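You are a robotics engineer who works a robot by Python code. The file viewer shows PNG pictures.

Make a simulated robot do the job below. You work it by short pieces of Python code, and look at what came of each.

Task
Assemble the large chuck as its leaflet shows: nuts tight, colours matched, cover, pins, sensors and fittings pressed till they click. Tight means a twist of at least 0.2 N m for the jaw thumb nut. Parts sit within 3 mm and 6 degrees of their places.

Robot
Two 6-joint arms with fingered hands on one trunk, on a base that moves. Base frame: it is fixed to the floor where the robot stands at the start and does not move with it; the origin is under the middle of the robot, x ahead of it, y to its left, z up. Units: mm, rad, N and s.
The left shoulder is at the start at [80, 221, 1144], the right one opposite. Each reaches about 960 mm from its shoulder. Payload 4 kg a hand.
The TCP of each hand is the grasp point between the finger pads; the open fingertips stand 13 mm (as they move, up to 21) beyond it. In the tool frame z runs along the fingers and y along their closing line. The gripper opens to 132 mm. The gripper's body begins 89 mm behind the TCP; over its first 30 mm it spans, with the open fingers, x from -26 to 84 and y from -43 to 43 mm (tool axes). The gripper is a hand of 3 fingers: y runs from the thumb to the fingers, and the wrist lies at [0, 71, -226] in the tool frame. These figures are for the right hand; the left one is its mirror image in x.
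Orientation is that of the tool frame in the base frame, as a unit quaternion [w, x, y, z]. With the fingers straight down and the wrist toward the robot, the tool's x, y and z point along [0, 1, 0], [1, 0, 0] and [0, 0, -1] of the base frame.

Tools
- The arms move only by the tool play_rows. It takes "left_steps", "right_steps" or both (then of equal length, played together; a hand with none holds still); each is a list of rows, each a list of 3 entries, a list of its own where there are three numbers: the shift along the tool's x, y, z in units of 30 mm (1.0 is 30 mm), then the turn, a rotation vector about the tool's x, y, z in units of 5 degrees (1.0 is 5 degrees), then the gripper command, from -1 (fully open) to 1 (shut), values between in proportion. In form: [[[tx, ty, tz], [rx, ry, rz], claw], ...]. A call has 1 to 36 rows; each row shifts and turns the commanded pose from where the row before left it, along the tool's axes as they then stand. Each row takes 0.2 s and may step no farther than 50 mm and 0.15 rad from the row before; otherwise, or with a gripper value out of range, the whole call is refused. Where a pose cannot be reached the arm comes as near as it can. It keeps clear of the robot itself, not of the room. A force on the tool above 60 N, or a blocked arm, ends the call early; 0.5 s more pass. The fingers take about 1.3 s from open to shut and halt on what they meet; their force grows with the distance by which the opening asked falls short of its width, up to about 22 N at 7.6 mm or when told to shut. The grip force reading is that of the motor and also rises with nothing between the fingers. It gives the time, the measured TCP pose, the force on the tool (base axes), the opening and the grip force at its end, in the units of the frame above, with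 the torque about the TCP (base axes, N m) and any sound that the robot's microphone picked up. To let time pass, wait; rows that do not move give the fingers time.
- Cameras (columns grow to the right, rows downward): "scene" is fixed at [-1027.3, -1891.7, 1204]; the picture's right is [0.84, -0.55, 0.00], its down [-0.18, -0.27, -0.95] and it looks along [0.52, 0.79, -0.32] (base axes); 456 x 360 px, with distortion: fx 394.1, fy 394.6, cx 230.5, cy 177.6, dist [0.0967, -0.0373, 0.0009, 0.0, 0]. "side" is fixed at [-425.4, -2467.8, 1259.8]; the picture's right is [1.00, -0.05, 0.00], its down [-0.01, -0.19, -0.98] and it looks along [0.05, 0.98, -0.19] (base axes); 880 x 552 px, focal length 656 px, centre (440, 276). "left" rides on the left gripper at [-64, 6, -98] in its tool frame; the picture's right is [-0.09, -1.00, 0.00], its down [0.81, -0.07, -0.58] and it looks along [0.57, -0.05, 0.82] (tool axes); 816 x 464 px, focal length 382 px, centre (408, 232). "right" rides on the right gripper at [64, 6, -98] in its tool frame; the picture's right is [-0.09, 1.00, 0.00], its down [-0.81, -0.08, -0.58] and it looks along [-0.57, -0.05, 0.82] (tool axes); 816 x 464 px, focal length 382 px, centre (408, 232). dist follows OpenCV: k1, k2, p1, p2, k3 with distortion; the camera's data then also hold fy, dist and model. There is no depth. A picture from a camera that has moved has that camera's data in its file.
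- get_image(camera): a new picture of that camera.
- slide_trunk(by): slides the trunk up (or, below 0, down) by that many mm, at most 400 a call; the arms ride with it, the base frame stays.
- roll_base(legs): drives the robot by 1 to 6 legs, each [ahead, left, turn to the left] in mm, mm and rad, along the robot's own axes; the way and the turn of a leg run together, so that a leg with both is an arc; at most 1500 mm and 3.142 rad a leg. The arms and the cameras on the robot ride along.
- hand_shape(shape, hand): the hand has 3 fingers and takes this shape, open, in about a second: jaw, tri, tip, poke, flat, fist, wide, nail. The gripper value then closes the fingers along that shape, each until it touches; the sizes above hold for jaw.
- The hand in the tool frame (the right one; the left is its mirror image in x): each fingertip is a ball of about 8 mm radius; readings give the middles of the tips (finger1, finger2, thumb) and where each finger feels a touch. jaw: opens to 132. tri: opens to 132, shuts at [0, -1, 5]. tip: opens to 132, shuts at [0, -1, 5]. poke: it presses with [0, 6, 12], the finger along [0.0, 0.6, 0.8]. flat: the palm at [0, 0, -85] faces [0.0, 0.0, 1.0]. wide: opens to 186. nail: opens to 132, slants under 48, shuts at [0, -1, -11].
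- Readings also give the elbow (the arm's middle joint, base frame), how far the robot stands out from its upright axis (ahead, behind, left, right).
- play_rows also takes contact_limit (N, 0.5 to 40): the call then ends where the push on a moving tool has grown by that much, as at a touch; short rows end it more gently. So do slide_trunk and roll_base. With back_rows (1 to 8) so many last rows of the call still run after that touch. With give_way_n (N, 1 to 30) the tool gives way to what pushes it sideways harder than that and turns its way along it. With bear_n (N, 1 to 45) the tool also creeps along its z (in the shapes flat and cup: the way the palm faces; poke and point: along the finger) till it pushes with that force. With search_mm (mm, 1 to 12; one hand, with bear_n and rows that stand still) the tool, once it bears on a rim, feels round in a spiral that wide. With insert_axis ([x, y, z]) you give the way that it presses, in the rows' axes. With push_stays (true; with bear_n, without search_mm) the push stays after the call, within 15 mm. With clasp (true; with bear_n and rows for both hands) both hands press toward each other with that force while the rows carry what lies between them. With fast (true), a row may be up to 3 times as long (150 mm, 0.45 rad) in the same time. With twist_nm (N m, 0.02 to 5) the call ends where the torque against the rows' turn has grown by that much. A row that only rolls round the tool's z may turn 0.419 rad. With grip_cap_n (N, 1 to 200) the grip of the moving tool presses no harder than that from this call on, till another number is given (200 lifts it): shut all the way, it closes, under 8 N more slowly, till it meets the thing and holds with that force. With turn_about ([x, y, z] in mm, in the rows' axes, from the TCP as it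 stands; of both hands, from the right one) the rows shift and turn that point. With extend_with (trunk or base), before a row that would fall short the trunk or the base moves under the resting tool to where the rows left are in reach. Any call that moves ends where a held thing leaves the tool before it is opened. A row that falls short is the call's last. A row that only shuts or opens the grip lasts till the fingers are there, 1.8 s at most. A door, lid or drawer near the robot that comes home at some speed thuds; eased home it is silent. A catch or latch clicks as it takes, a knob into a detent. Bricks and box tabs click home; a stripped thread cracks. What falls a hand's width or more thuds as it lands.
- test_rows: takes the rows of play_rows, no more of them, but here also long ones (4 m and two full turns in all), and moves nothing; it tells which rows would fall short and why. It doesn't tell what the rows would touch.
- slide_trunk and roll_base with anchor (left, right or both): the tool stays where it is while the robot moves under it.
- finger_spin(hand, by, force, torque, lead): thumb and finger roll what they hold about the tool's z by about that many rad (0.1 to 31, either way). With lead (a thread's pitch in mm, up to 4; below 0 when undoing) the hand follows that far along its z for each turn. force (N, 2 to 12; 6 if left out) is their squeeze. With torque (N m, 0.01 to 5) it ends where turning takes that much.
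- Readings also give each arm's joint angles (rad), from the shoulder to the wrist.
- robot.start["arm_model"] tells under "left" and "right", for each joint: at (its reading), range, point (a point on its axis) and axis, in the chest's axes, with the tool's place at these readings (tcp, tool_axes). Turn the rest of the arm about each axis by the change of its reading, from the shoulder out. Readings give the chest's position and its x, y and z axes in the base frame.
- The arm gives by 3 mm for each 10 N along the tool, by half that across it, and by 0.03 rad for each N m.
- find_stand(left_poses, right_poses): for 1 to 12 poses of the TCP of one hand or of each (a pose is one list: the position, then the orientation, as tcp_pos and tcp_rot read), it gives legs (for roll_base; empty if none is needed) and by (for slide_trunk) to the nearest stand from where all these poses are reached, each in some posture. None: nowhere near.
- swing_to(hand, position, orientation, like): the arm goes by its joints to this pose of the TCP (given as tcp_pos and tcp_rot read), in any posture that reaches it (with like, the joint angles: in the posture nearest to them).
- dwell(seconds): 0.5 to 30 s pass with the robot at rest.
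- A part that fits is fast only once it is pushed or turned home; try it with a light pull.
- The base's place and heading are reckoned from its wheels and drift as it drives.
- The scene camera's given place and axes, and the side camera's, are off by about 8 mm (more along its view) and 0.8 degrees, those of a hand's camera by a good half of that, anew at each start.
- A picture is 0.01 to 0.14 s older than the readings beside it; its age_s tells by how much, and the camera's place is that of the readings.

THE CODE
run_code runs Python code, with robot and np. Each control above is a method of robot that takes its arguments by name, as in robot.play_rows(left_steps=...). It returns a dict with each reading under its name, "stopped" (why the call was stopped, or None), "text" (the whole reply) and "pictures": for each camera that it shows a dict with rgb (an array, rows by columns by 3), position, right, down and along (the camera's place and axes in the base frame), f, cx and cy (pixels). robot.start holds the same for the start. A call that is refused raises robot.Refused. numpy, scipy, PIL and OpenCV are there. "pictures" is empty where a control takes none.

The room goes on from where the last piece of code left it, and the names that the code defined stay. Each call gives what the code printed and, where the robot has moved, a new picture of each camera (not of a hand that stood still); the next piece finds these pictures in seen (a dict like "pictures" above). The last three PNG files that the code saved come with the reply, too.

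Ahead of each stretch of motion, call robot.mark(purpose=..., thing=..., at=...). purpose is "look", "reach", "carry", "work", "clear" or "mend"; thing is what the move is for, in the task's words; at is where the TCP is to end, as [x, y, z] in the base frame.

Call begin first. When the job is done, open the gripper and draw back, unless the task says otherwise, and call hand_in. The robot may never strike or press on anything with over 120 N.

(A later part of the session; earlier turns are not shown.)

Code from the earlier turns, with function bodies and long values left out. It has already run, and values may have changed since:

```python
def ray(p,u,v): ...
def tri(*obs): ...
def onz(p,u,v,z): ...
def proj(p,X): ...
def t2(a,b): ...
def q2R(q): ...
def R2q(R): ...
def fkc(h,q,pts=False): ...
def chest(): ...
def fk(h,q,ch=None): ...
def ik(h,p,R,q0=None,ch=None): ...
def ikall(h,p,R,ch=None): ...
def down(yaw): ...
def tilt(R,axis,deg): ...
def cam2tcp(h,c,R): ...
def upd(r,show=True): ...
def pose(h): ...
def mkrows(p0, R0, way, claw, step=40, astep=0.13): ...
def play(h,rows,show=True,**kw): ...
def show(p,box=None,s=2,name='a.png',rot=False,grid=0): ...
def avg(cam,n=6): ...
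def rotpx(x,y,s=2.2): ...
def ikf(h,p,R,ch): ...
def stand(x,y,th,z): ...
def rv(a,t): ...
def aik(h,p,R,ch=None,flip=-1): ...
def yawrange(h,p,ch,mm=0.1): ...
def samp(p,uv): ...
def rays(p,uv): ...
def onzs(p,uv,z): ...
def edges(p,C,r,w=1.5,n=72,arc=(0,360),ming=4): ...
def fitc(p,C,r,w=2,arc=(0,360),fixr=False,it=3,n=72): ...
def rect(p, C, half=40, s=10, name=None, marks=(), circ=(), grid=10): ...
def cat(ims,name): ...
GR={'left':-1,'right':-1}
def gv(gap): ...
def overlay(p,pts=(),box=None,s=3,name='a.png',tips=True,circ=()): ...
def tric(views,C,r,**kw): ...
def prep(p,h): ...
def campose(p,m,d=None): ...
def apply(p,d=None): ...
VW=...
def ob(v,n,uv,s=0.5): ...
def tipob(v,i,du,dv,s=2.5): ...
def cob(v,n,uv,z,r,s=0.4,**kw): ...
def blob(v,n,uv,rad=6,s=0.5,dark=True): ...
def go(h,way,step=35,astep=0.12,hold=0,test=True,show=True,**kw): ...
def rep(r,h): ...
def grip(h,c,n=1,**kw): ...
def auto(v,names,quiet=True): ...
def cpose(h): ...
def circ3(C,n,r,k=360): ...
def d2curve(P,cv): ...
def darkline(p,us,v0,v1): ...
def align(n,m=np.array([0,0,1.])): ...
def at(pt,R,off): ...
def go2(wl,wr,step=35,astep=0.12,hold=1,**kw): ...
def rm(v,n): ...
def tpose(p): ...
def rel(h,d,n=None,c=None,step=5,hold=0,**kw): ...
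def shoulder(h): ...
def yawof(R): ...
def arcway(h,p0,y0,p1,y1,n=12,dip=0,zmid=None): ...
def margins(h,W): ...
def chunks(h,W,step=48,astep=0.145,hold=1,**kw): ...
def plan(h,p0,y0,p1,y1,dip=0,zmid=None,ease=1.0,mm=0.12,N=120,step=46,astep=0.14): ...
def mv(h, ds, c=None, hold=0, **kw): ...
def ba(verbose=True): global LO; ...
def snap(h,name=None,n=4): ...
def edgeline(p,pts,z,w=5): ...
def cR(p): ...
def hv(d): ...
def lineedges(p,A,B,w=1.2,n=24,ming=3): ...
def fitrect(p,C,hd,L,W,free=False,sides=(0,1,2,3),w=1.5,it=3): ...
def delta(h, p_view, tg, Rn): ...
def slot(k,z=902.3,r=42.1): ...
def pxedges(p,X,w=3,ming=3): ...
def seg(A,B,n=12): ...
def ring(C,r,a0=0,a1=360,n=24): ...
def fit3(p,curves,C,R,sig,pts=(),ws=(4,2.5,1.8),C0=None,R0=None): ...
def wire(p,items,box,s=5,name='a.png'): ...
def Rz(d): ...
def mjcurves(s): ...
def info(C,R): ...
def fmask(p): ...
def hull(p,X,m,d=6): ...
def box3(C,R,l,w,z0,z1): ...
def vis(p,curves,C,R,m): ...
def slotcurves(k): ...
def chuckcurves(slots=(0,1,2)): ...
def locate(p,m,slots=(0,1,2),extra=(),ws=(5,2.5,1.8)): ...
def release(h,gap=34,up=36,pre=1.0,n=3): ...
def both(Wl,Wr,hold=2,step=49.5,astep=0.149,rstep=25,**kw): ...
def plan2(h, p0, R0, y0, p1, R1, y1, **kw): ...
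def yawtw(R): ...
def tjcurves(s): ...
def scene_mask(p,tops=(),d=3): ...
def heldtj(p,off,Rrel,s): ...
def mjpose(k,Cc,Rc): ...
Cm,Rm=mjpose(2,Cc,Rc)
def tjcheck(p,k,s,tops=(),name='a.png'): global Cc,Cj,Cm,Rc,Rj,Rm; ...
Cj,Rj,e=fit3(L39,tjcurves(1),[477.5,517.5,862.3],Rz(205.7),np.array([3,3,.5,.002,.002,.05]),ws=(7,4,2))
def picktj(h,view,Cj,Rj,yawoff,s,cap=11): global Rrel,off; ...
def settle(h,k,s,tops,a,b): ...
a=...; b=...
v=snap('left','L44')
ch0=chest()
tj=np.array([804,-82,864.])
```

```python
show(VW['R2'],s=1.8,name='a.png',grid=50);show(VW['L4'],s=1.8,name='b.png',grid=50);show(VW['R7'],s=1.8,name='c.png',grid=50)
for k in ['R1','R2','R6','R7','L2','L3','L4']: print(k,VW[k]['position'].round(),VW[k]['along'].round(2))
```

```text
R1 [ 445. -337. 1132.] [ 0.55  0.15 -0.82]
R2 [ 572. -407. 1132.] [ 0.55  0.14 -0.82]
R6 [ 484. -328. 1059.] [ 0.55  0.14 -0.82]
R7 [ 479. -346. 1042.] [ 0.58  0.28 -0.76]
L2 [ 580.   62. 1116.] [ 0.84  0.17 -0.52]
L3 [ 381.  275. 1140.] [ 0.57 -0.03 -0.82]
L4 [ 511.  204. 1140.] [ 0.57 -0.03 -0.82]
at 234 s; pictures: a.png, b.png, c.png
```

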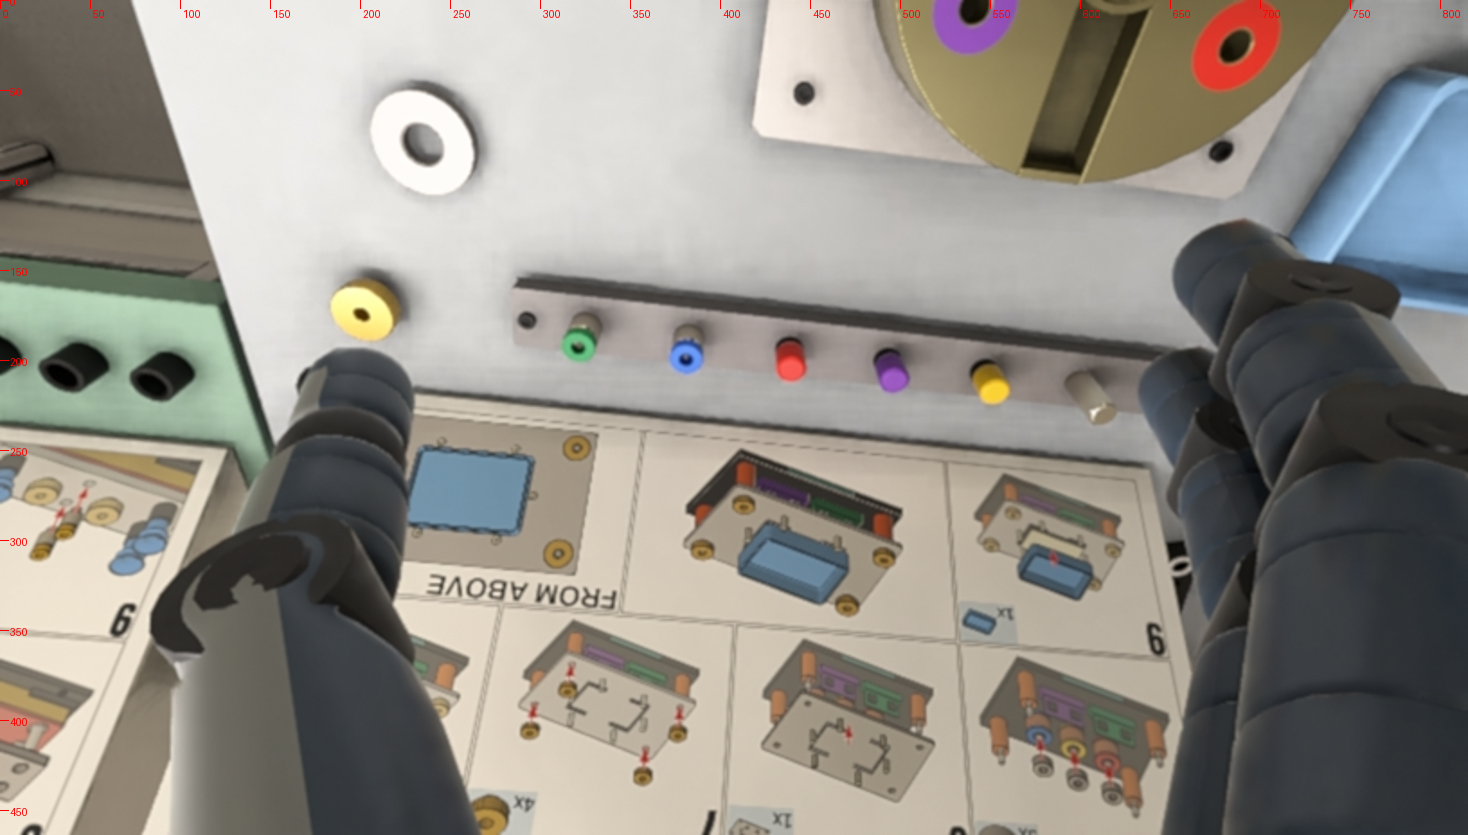

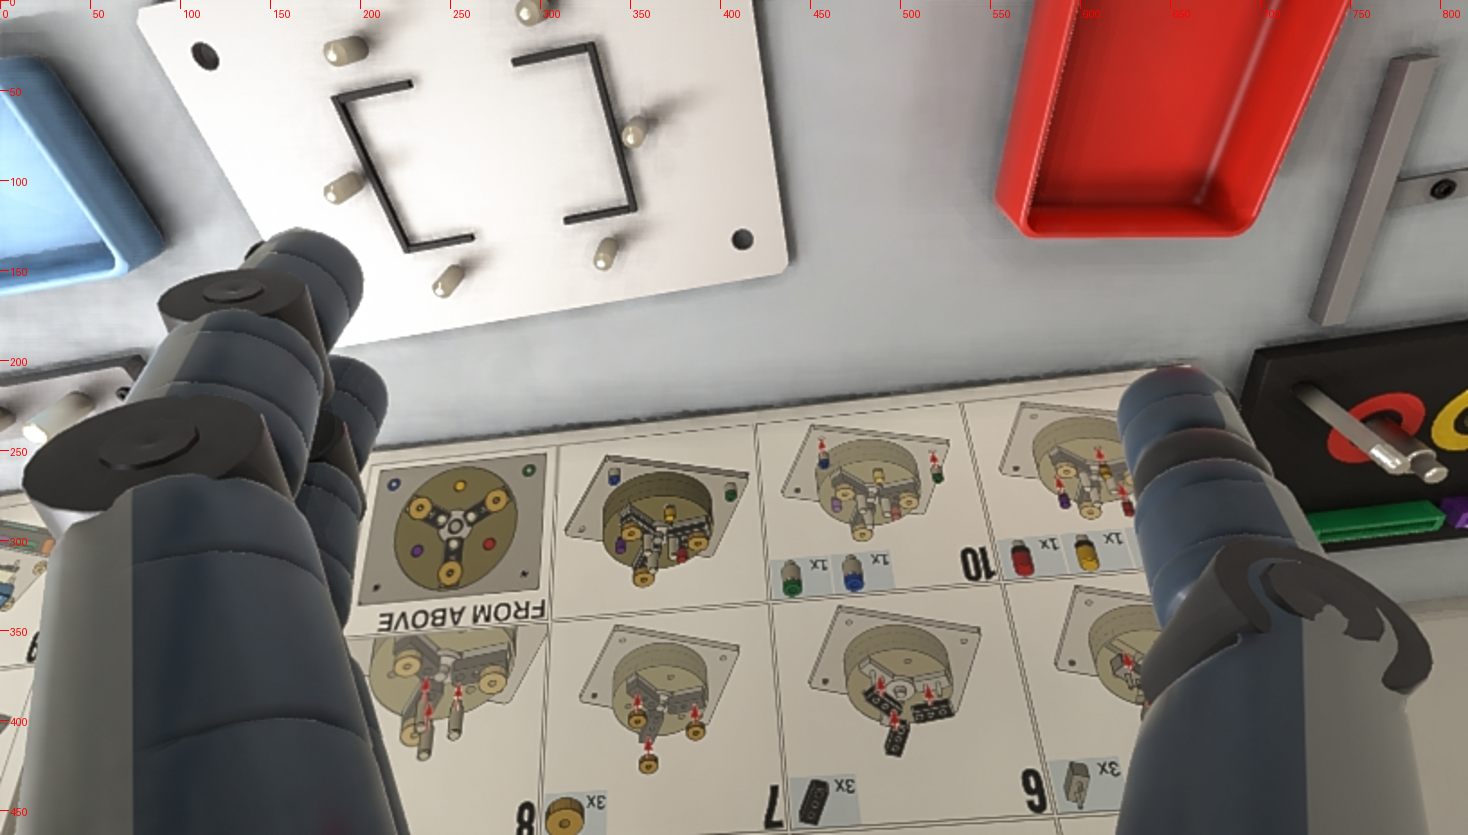

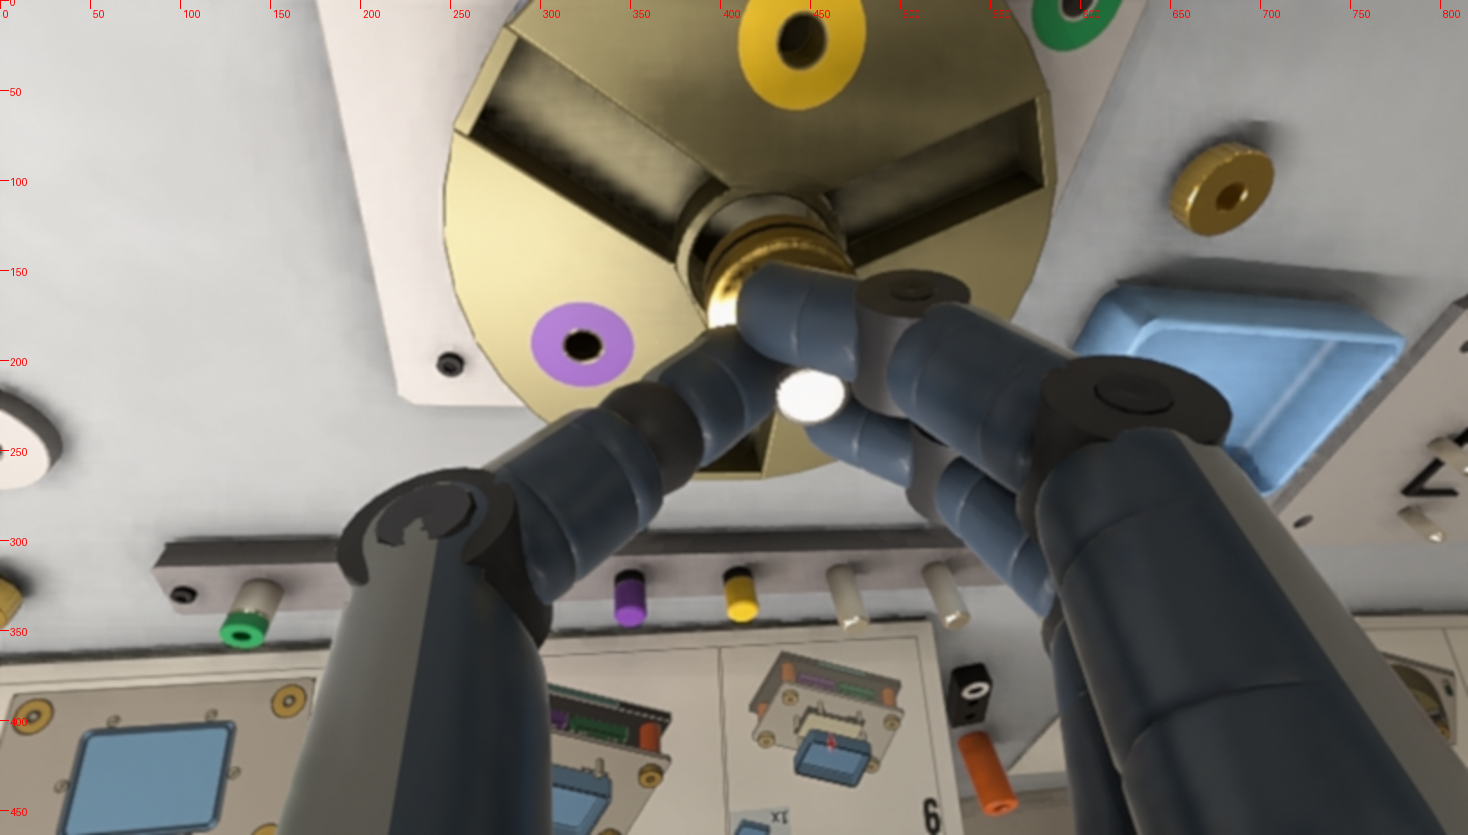

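```python
print(onz(VW['R2'],639,259,852),onz(VW['R7'],518,345.5,852),tri((VW['R2'],639,259),(VW['R7'],518,345.5)))
cat([overlay(VW['R7'],box=(480,320,640,464),s=4,name=None,tips=False),overlay(VW['R1'],box=(470,320,630,464),s=4,name=None,tips=False)],'a.png')
cat([overlay(VW['R6'],box=(500,320,660,464),s=4,name=None,tips=False),overlay(VW['R8'],box=(490,320,650,464),s=4,name=None,tips=False)],'b.png')
overlay(VW['L2'],box=(0,0,320,464),s=3,name='c.png',tips=False)
```

```text
[ 734.527 -140.585  852.   ] [ 740.161 -137.826  852.   ] (array([ 731.054, -145.652,  858.27 ]), [0.7, 0.7])
at 234 s; pictures: a.png, b.png, c.png
```

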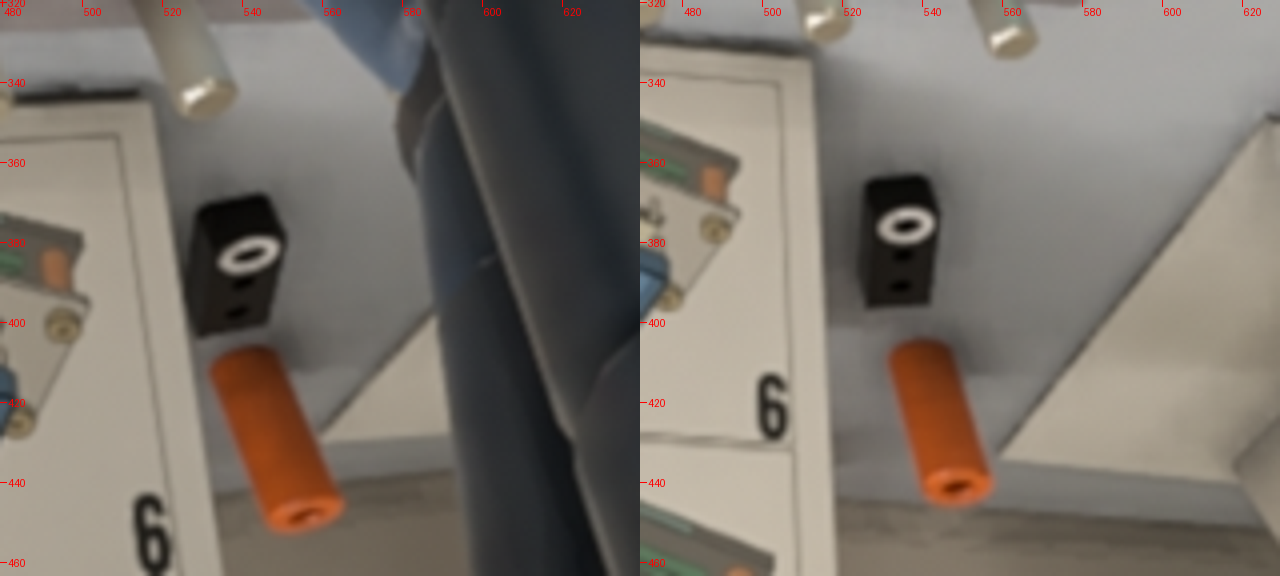

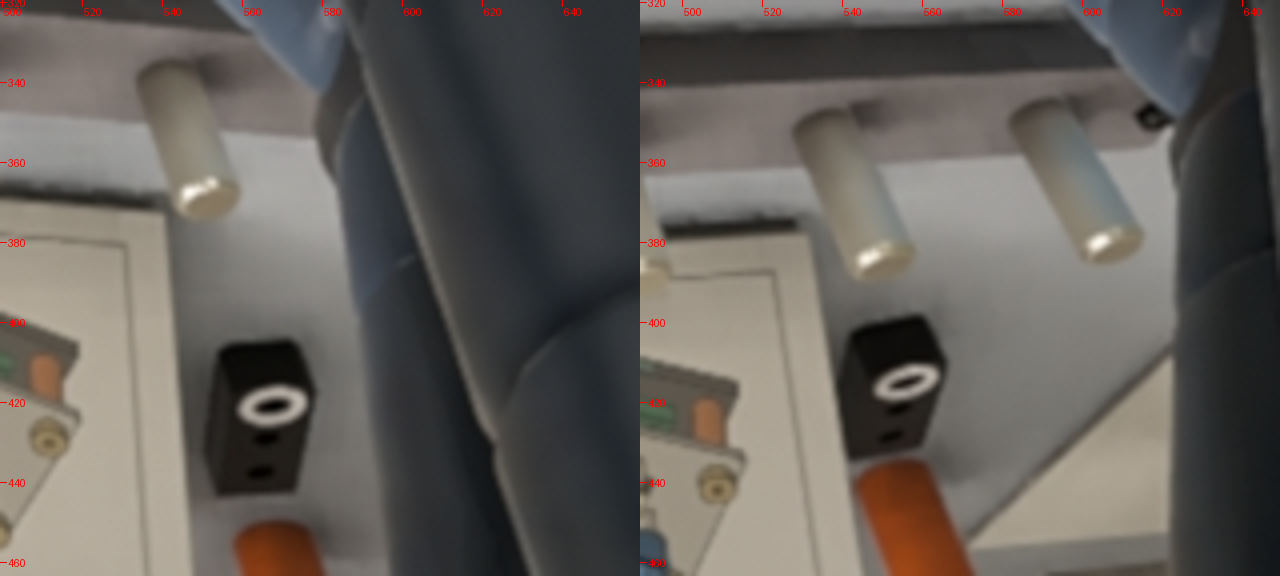

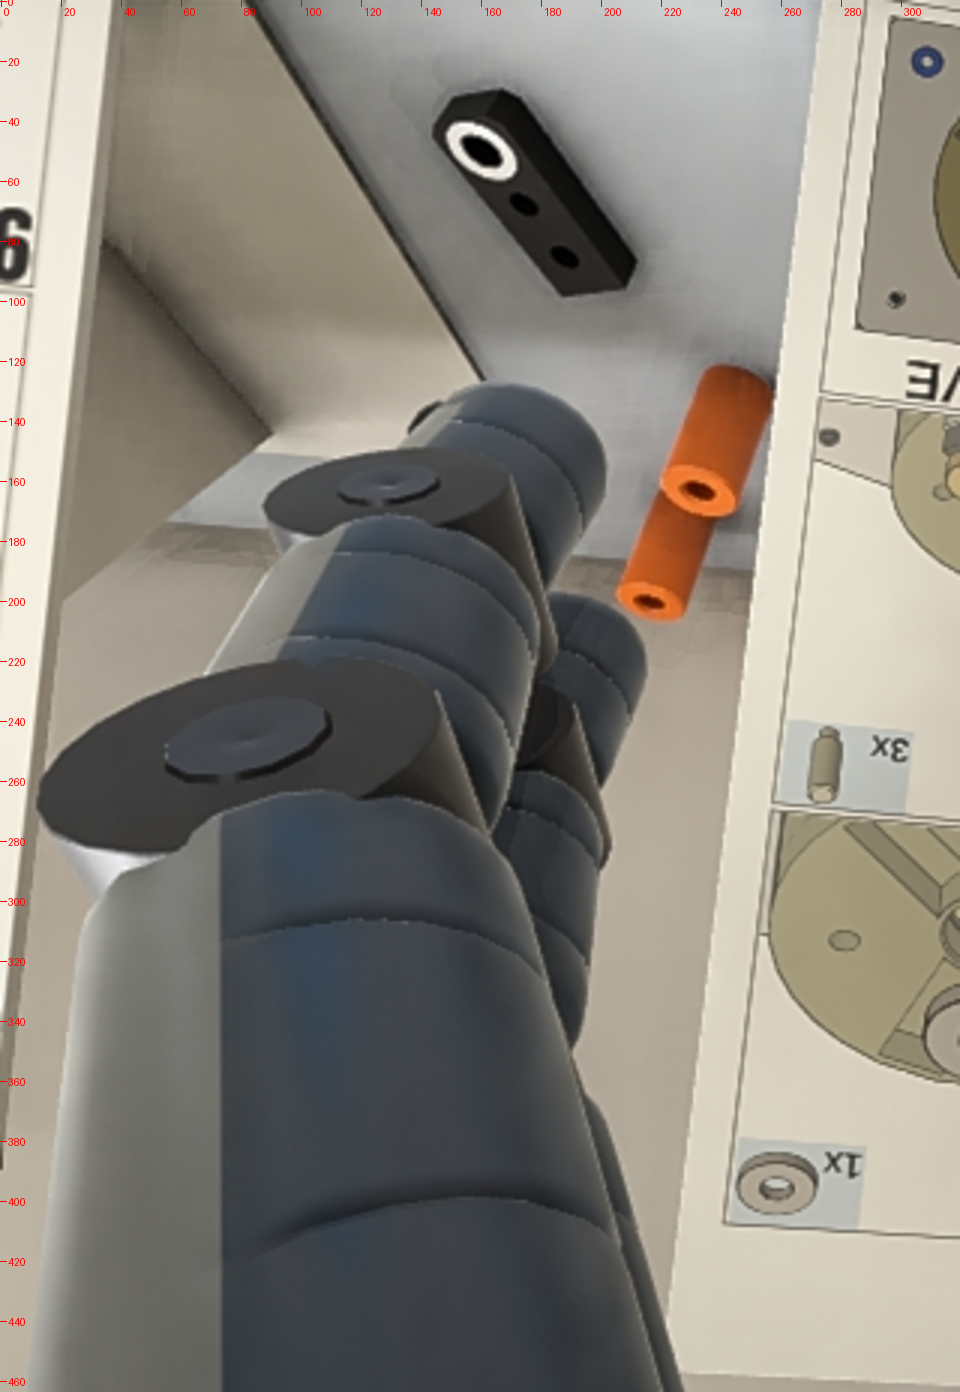

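```python
def plane(p,a,b):
    o,d1=ray(p,*a);_,d2=ray(p,*b);n=np.cross(d1,d2);n/=np.linalg.norm(n);return n,n@o
def line_at(pls,z):
    A=np.array([n[:2] for n,c in pls]);b=np.array([c-n[2]*z for n,c in pls]);return np.r_[np.linalg.lstsq(A,b,rcond=None)[0],z]
pls=[plane(VW['R7'],(517.5,345),(535.5,464)),plane(VW['R1'],(513,335),(519.5,464)),plane(VW['L2'],(32.7,0),(12,200))]
for z in (855,900,950,1000,1050,1100): print('spare edge',line_at(pls,z).round(1))
for uv in ((85,5),(160,126)): print('spare wall',onz(VW['L2'],*uv,850.3).round(1))
print('chuck leaflet corner',onz(VW['R1'],628.7,349.5,852).round(1),'wall end',onz(VW['R1'],560,434,850.3).round(1))
n,c=plane(VW['L2'],(273,0),(222,440))
e0=onz(VW['R1'],628.7,349.5,852);d=np.array([np.cos(np.radians(7.8)),np.sin(np.radians(7.8)),0])
for z in (855,900,950,1000,1050,1100):
    X=e0+[0,0,z-852];t=(c-n@X)/(n@d);print('chuck edge',(X+t*d).round(1))
print('ring',tri((VW['L2'],160,49.5),(VW['R7'],542,383),(VW['R1'],536.5,375.7),(VW['R6'],568,420.5)))
print('stud hole',tri((VW['L2'],188,85.3),(VW['R7'],539,397.5),(VW['R1'],535,390.7),(VW['R6'],565,437.3)))
print('spacer1',onz(VW['L2'],232.5,163,895),'spacer2',tri((VW['L2'],216,200),(VW['R7'],555.5,448),(VW['R1'],549.5,441)), tri((VW['L2'],232.5,163),(VW['R7'],555.5,448),(VW['R1'],549.5,441)))
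```

```text
spare edge [ 733.3 -142.7  855. ]
spare edge [ 759.1 -139.   900. ]
spare edge [ 787.7 -134.9  950. ]
spare edge [ 816.3 -130.8 1000. ]
spare edge [ 844.9 -126.7 1050. ]
spare edge [ 873.5 -122.6 1100. ]
spare wall [ 773.8 -137.5  850.3]
spare wall [ 885.1 -122.   850.3]
chuck leaflet corner [724.8  -3.5 852. ] wall end [916.9  13.5 850.3]
chuck edge [721.5  -3.9 855. ]
chuck edge [743.4  -0.9 900. ]
chuck edge [767.6   2.4 950. ]
chuck edge [ 791.9    5.7 1000. ]
chuck edge [ 816.2    9.  1050. ]
chuck edge [ 840.5   12.4 1100. ]
ring (array([788.239, -89.447, 860.971]), [0.6, 0.3, 0.8, 0.1])
stud hole (array([817.146, -77.173, 860.822]), [0.8, 0.4, 1.1, 0.3])
spacer1 [864.891 -41.399 895.   ] spacer2 (array([869.808, -46.764, 904.135]), [24.3, 11.7, 12.7]) (array([867.786, -42.48 , 892.041]), [0.6, 0.8, 1.3])
at 234 s; pictures: none, as the robot has not moved
```

```python
def onx(p,u,v,x):
    o,d=ray(p,u,v);t,R=tpose(p);o=R.T@(o-t);d=R.T@d;return o+d*(x-o[0])/d[0]
p=VW['L44']
overlay(p,box=(40,120,420,464),s=3,name='a.png');overlay(p,box=(440,120,816,464),s=3,name='b.png')
for x in (-20,-23,-26):
    print(x,'finger disc c',onx(p,160,232,x).round(1),'l',onx(p,103,247,x).round(1),'r',onx(p,218,228,x).round(1),' small c',onx(p,272,162,x).round(1),onx(p,241,164,x).round(1))
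for x in (0,-8,-11,-14):
    print(x,'thumb',onx(p,676,313,x).round(1),onx(p,742,340,x).round(1),onx(p,745,460,x).round(1))
pr=snap('right');show(pr,s=1.5,name='c.png',grid=50)
```

```text
-20 finger disc c [-20.   50.7 -42. ] l [-20.   57.1 -47.3] r [-20.   41.5 -39.4]  small c [-20.   40.3 -10.2] [-20.   47.  -12.7]
-23 finger disc c [-23.   47.8 -45.9] l [-23.   53.8 -50.8] r [-23.   39.3 -43.5]  small c [-23.   38.2 -16.3] [-23.   44.4 -18.6]
-26 finger disc c [-26.   45.  -49.8] l [-26.   50.5 -54.3] r [-26.   37.1 -47.5]  small c [-26.   36.1 -22.4] [-26.   41.8 -24.6]
0 thumb [ -0.  -61.3 -32.2] [  0.  -72.8 -39.4] [  0.  -53.3 -66.3]
-8 thumb [ -8.  -52.3 -40.5] [ -8.  -62.3 -46.8] [ -8.  -45.3 -70.3]
-11 thumb [-11.  -48.9 -43.6] [-11.  -58.4 -49.5] [-11.  -42.3 -71.8]
-14 thumb [-14.  -45.5 -46.7] [-14.  -54.4 -52.3] [-14.  -39.3 -73.3]
at 234 s; pictures: a.png, b.png, c.png
```

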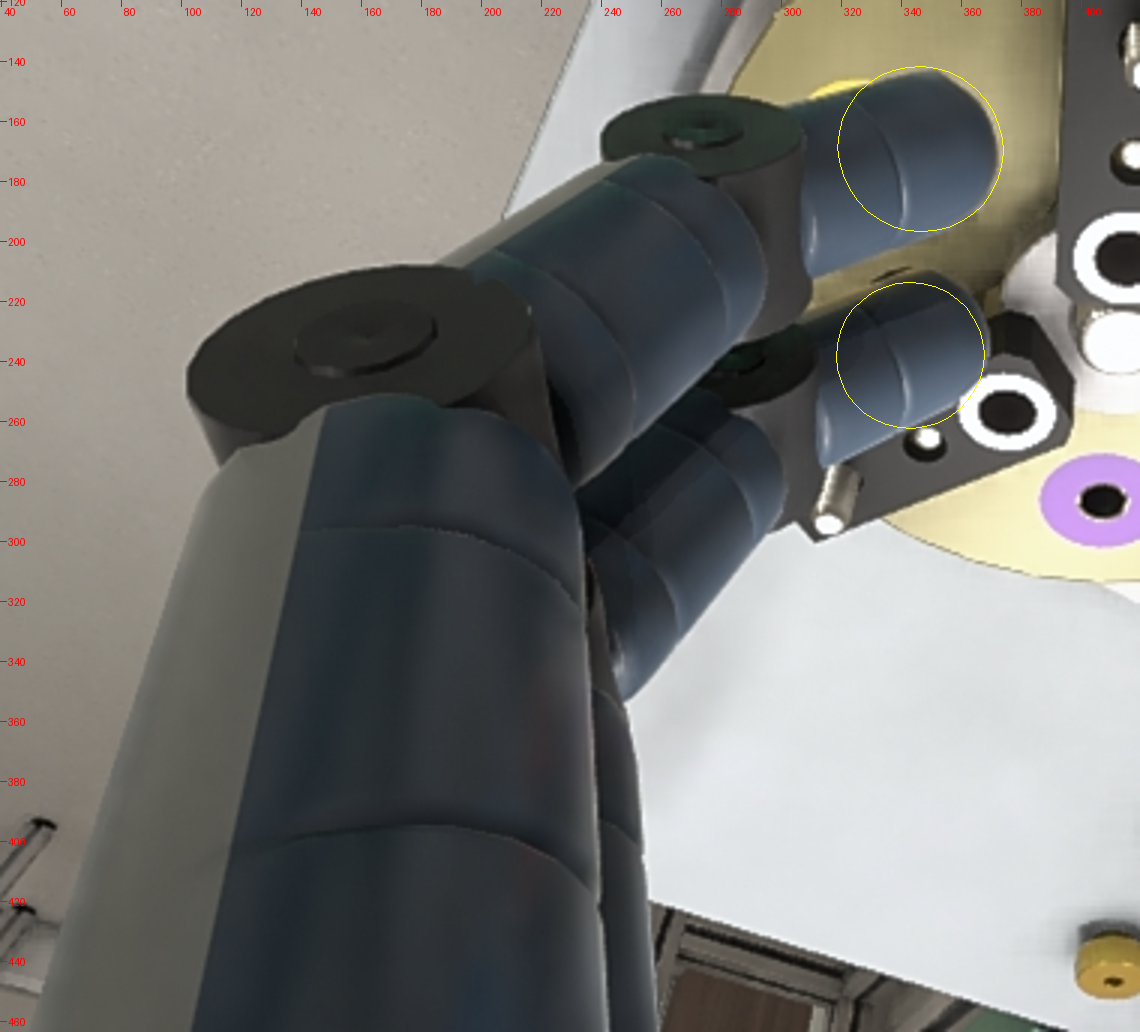

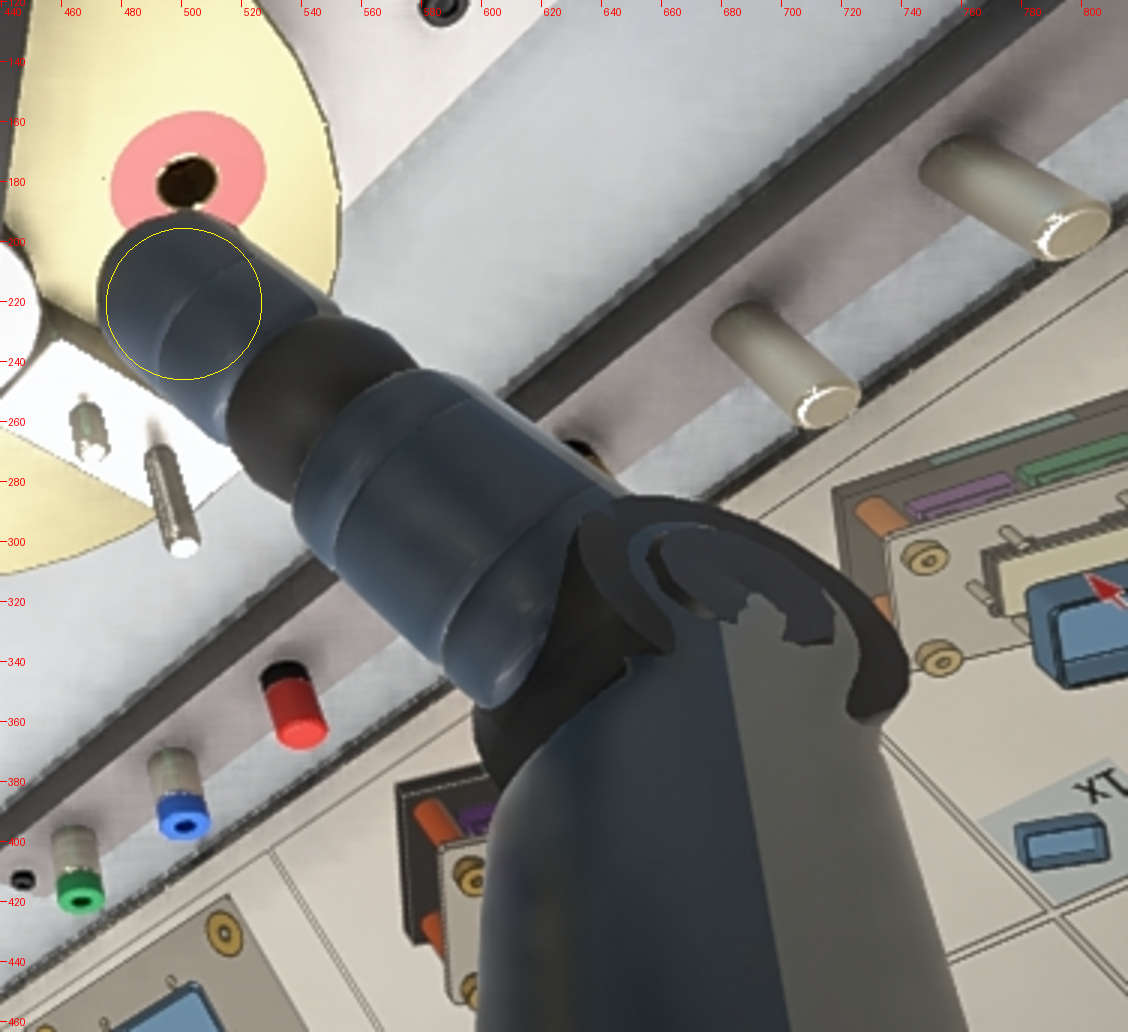

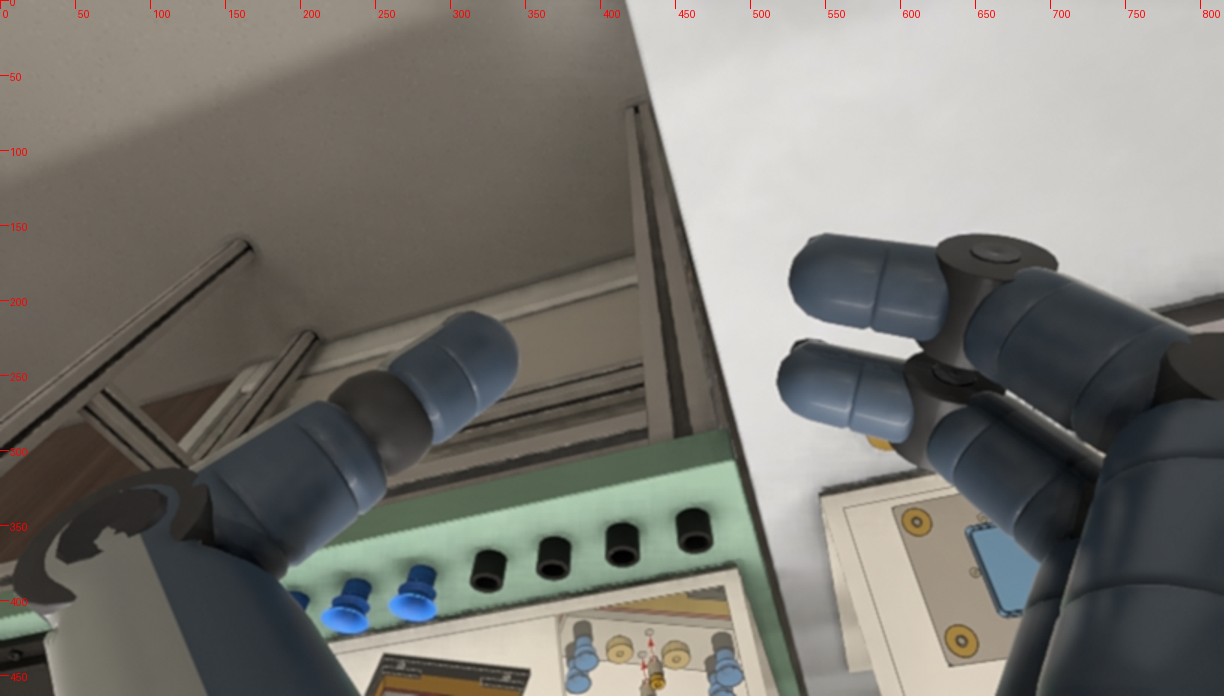

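```python
RING=np.array([788.2,-89.4,862.3]);RING2=np.array([728,-75,862.3])
def lean(yaw,deg,hd=187.8):
    # wrist leans toward heading hd
    return rv(np.cross([0,0,1.],hv(hd)),np.radians(deg))@down(yaw)
print(lean(100,20)[:,2])
for zt in (1540,1520,1500,1480,1460):
    ch=(np.array([ch0[0][0],ch0[0][1],zt]),ch0[1]);o=[]
    for ln in (15,25):
        R=lean(100,ln)
        for X in (RING,RING2):
            q,m=aik('right',at(X+[0,0,7],R,[0,-24,3.7]),R,ch);o.append(round(m,2))
    print(zt,o,'pick',yawrange('right',[745,-70,864],ch),'F',yawrange('right',slot(0,923,37),ch),yawrange('right',slot(0,950,37),ch),'nutF',yawrange('left',[544,517,865],ch),'nutA',yawrange('right',[742,-530,865],ch))
print('rack end',onz(VW['R8'],617,348,861).round(1),'plate corner',onz(VW['L4'],190,192,856).round(1),'tray corner',onz(VW['L4'],90,137,850.3).round(1),onz(VW['L4'],68,153,875).round(1))
rect(VW['L4'],np.array([700,-20,855]),half=120,s=4,name='a.png',grid=20)
rect(VW['R1'],np.array([700,-100,855]),half=120,s=4,name='b.png',grid=20)
```

```text
[ 0.339  0.046 -0.94 ]
1540 [-9, 0.6, 0.39, 0.64] pick (135, 195) F (75, 170) (80, 170) nutF (240, 450) nutA (90, 145)
1520 [-9, 0.53, 0.61, 0.58] pick (120, 190) F (80, 170) (85, 165) nutF (240, 445) nutA (75, 145)
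1500 [0.51, 0.47, 0.66, 0.53] pick (110, 190) F (85, 170) (90, 165) nutF (240, 360) nutA (65, 145)
1480 [0.56, 0.42, 0.61, 0.49] pick (100, 190) F (90, 165) (95, 165) nutF (240, 350) nutA (50, 145)
1460 [0.5, 0.37, 0.56, 0.44] pick (85, 190) F (95, 165) (100, 165) nutF (240, 340) nutA (40, 145)
rack end [679.1 -97.5 861. ] plate corner [659.9  10.5 856. ] tray corner [610.6 -54.1 850.3] [613.5 -55.  875. ]
at 234 s; pictures: a.png, b.png
```

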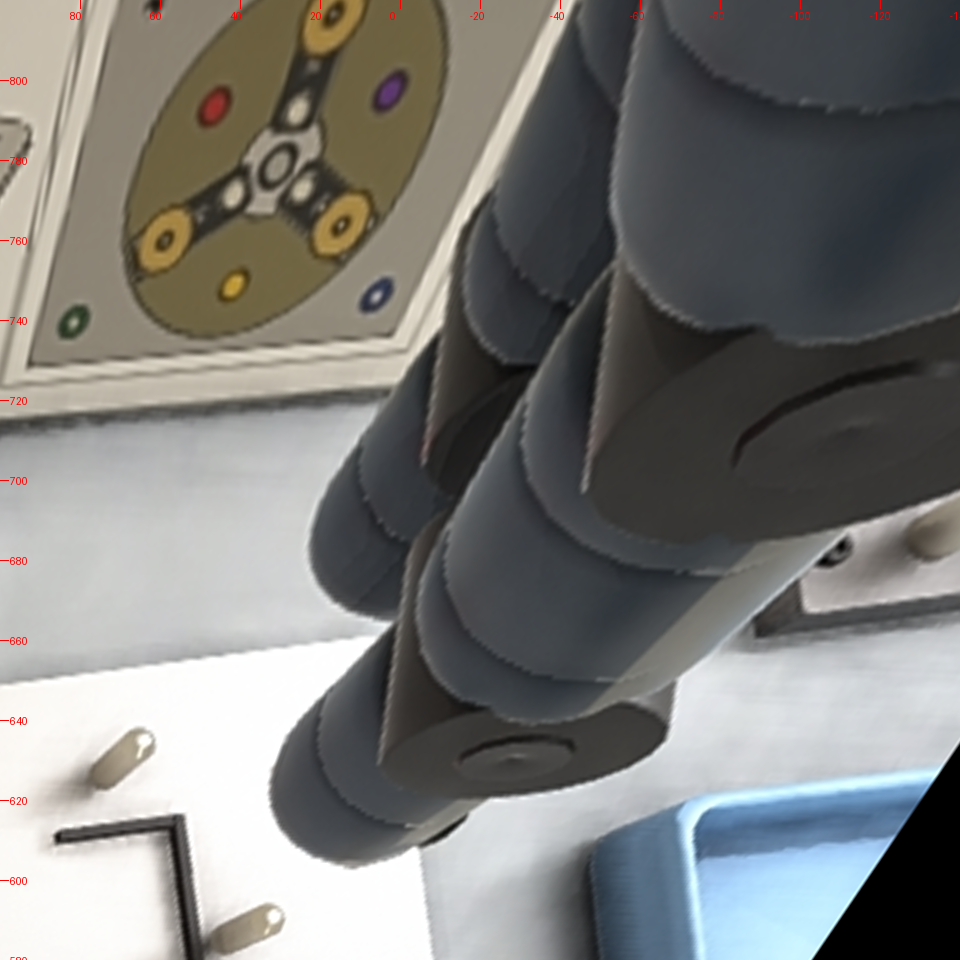

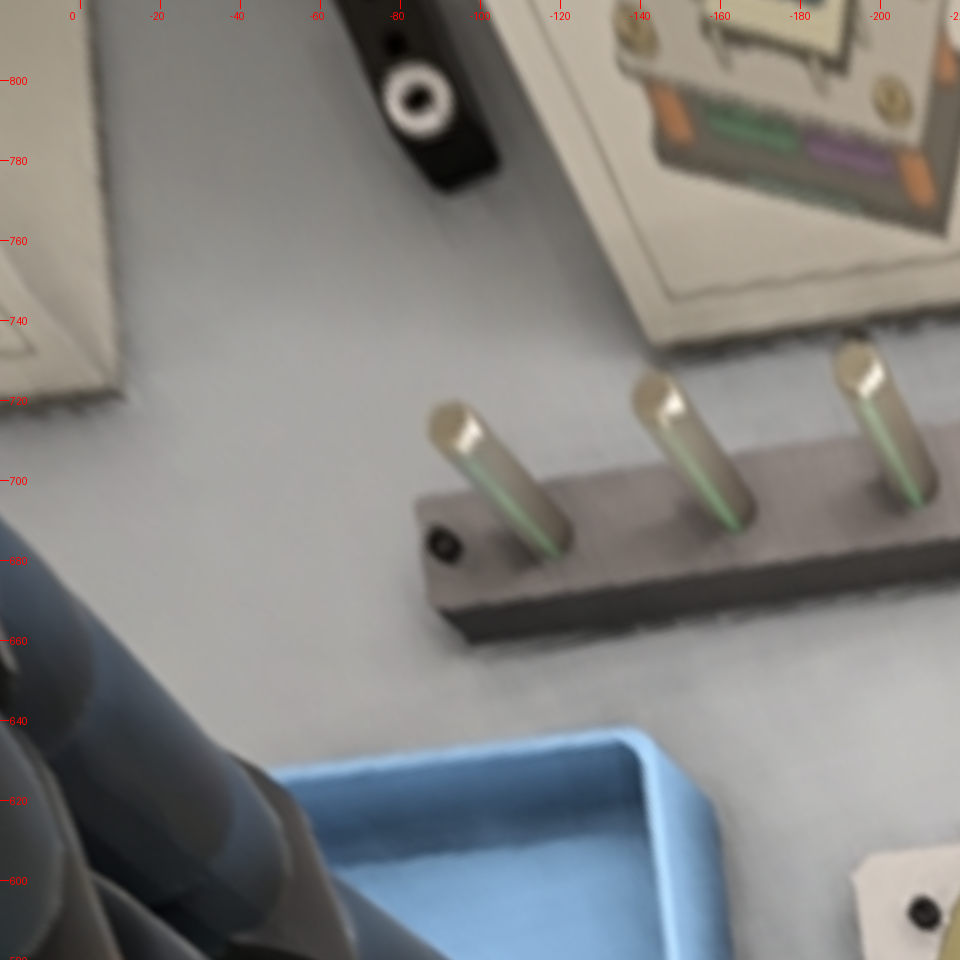

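```python
pl,Rl=cpose('left');pr_,Rr=cpose('right')
Wl=plan('left',pl,216,np.array([540,512,1030.]),280,dip=80,zmid=1010)
RD=lean(98,15)
Wr=plan2('right',pr_,Rr,85,np.array([735,-68,1030.]),RD,98,dip=50,zmid=1000,step=35)
print(np.array([w[0] for w in Wl]).round());print(np.array([w[0] for w in Wr]).round())
ch=(np.array([ch0[0][0],ch0[0][1],1485]),ch0[1]);print(aik('left',[540,512,930],down(280),ch))
rect(VW['L3'],np.array([540,500,855]),half=160,s=3,name='a.png',grid=20)
```

```text
tilt max 0.0 min margin 0.38 n 20
tilt max 0.0 min margin 0.22 n 18
margins 0.28
[[ 541. -237.  968.]
 [ 561. -204.  972.]
 [ 580. -163.  978.]
 [ 596. -122.  983.]
 [ 609.  -81.  988.]
 [ 618.  -41.  993.]
 [ 625.   -2.  997.]
 [ 631.   44. 1002.]
 [ 634.   88. 1006.]
 [ 635.  132. 1011.]
 [ 635.  176. 1014.]
 [ 632.  220. 1017.]
 [ 627.  265. 1020.]
 [ 620.  310. 1022.]
 [ 611.  349. 1024.]
 [ 599.  389. 1026.]
 [ 585.  428. 1027.]
 [ 566.  467. 1029.]
 [ 544.  506. 1030.]
 [ 540.  512. 1030.]]
[[ 630. -594.  955.]
 [ 643. -564.  962.]
 [ 654. -533.  968.]
 [ 665. -503.  975.]
 [ 674. -472.  981.]
 [ 682. -442.  987.]
 [ 690. -411.  992.]
 [ 698. -381.  997.]
 [ 705. -350. 1002.]
 [ 712. -318. 1006.]
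 [ 719. -286. 1010.]
 [ 725. -253. 1014.]
 [ 730. -219. 1018.]
 [ 733. -190. 1020.]
 [ 736. -159. 1023.]
 [ 737. -127. 1026.]
 [ 737.  -95. 1028.]
 [ 735.  -68. 1030.]]
(array([ 0.715,  0.192,  0.   ,  1.577, -0.593, -1.398, -2.118]), 0.6087538419506713)
at 234 s; pictures: a.png
```

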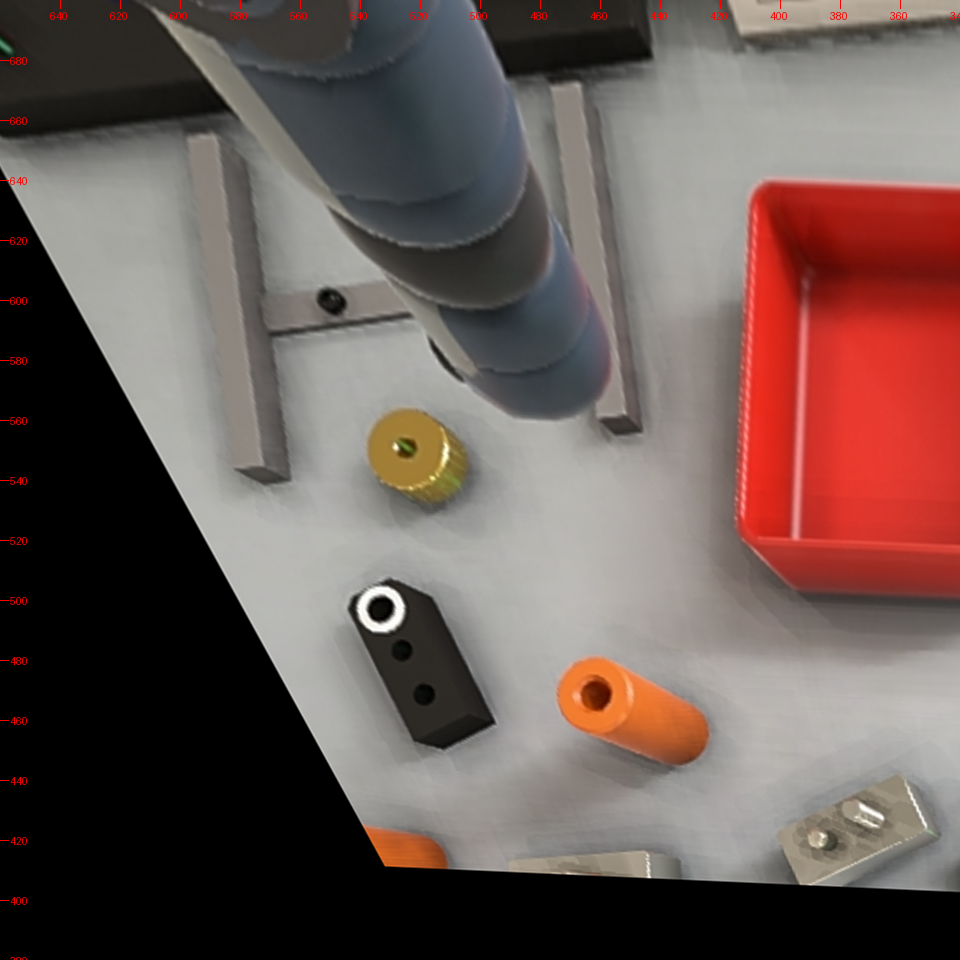

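```python
robot.mark(purpose='reach',thing='third top jaw (right hand) and thumb nut (left hand)',at=[735,-68,1030])
upd(robot.hand_shape(shape='tip',hand='right'),False);GR['right']=-1
Wr2=[(p,R,gv(34)) for p,R in Wr];Wl2=[(p,R,gv(42)) for p,R in Wl]
r=both(Wl2,Wr2,rstep=49.5)
vl=snap('left','L45');vr=snap('right','R25')
overlay(vl,pts=[[543.9,516.8,864]],s=1.5,name='a.png');overlay(vr,pts=[RING],s=1.5,name='b.png')
```

```text
22 rows
t=239.9 left [ 541.9  512.9 1029.6] yaw 279.5 z [ 0.    -0.004] F [-0.2, -0.2, 0.5] T [-0.01, -0.02, 0.01] gap 41.8 gf 0.1 stopped: None
t=239.9 right [ 733.3  -69.2 1030.6] yaw 98.0 z [0.255 0.035] F [0.0, -0.8, 0.5] T [-0.01, -0.03, -0.03] gap 34.6 gf 0.1 stopped: None
at 240 s; pictures: scene, right, left, side, a.png, b.png
```

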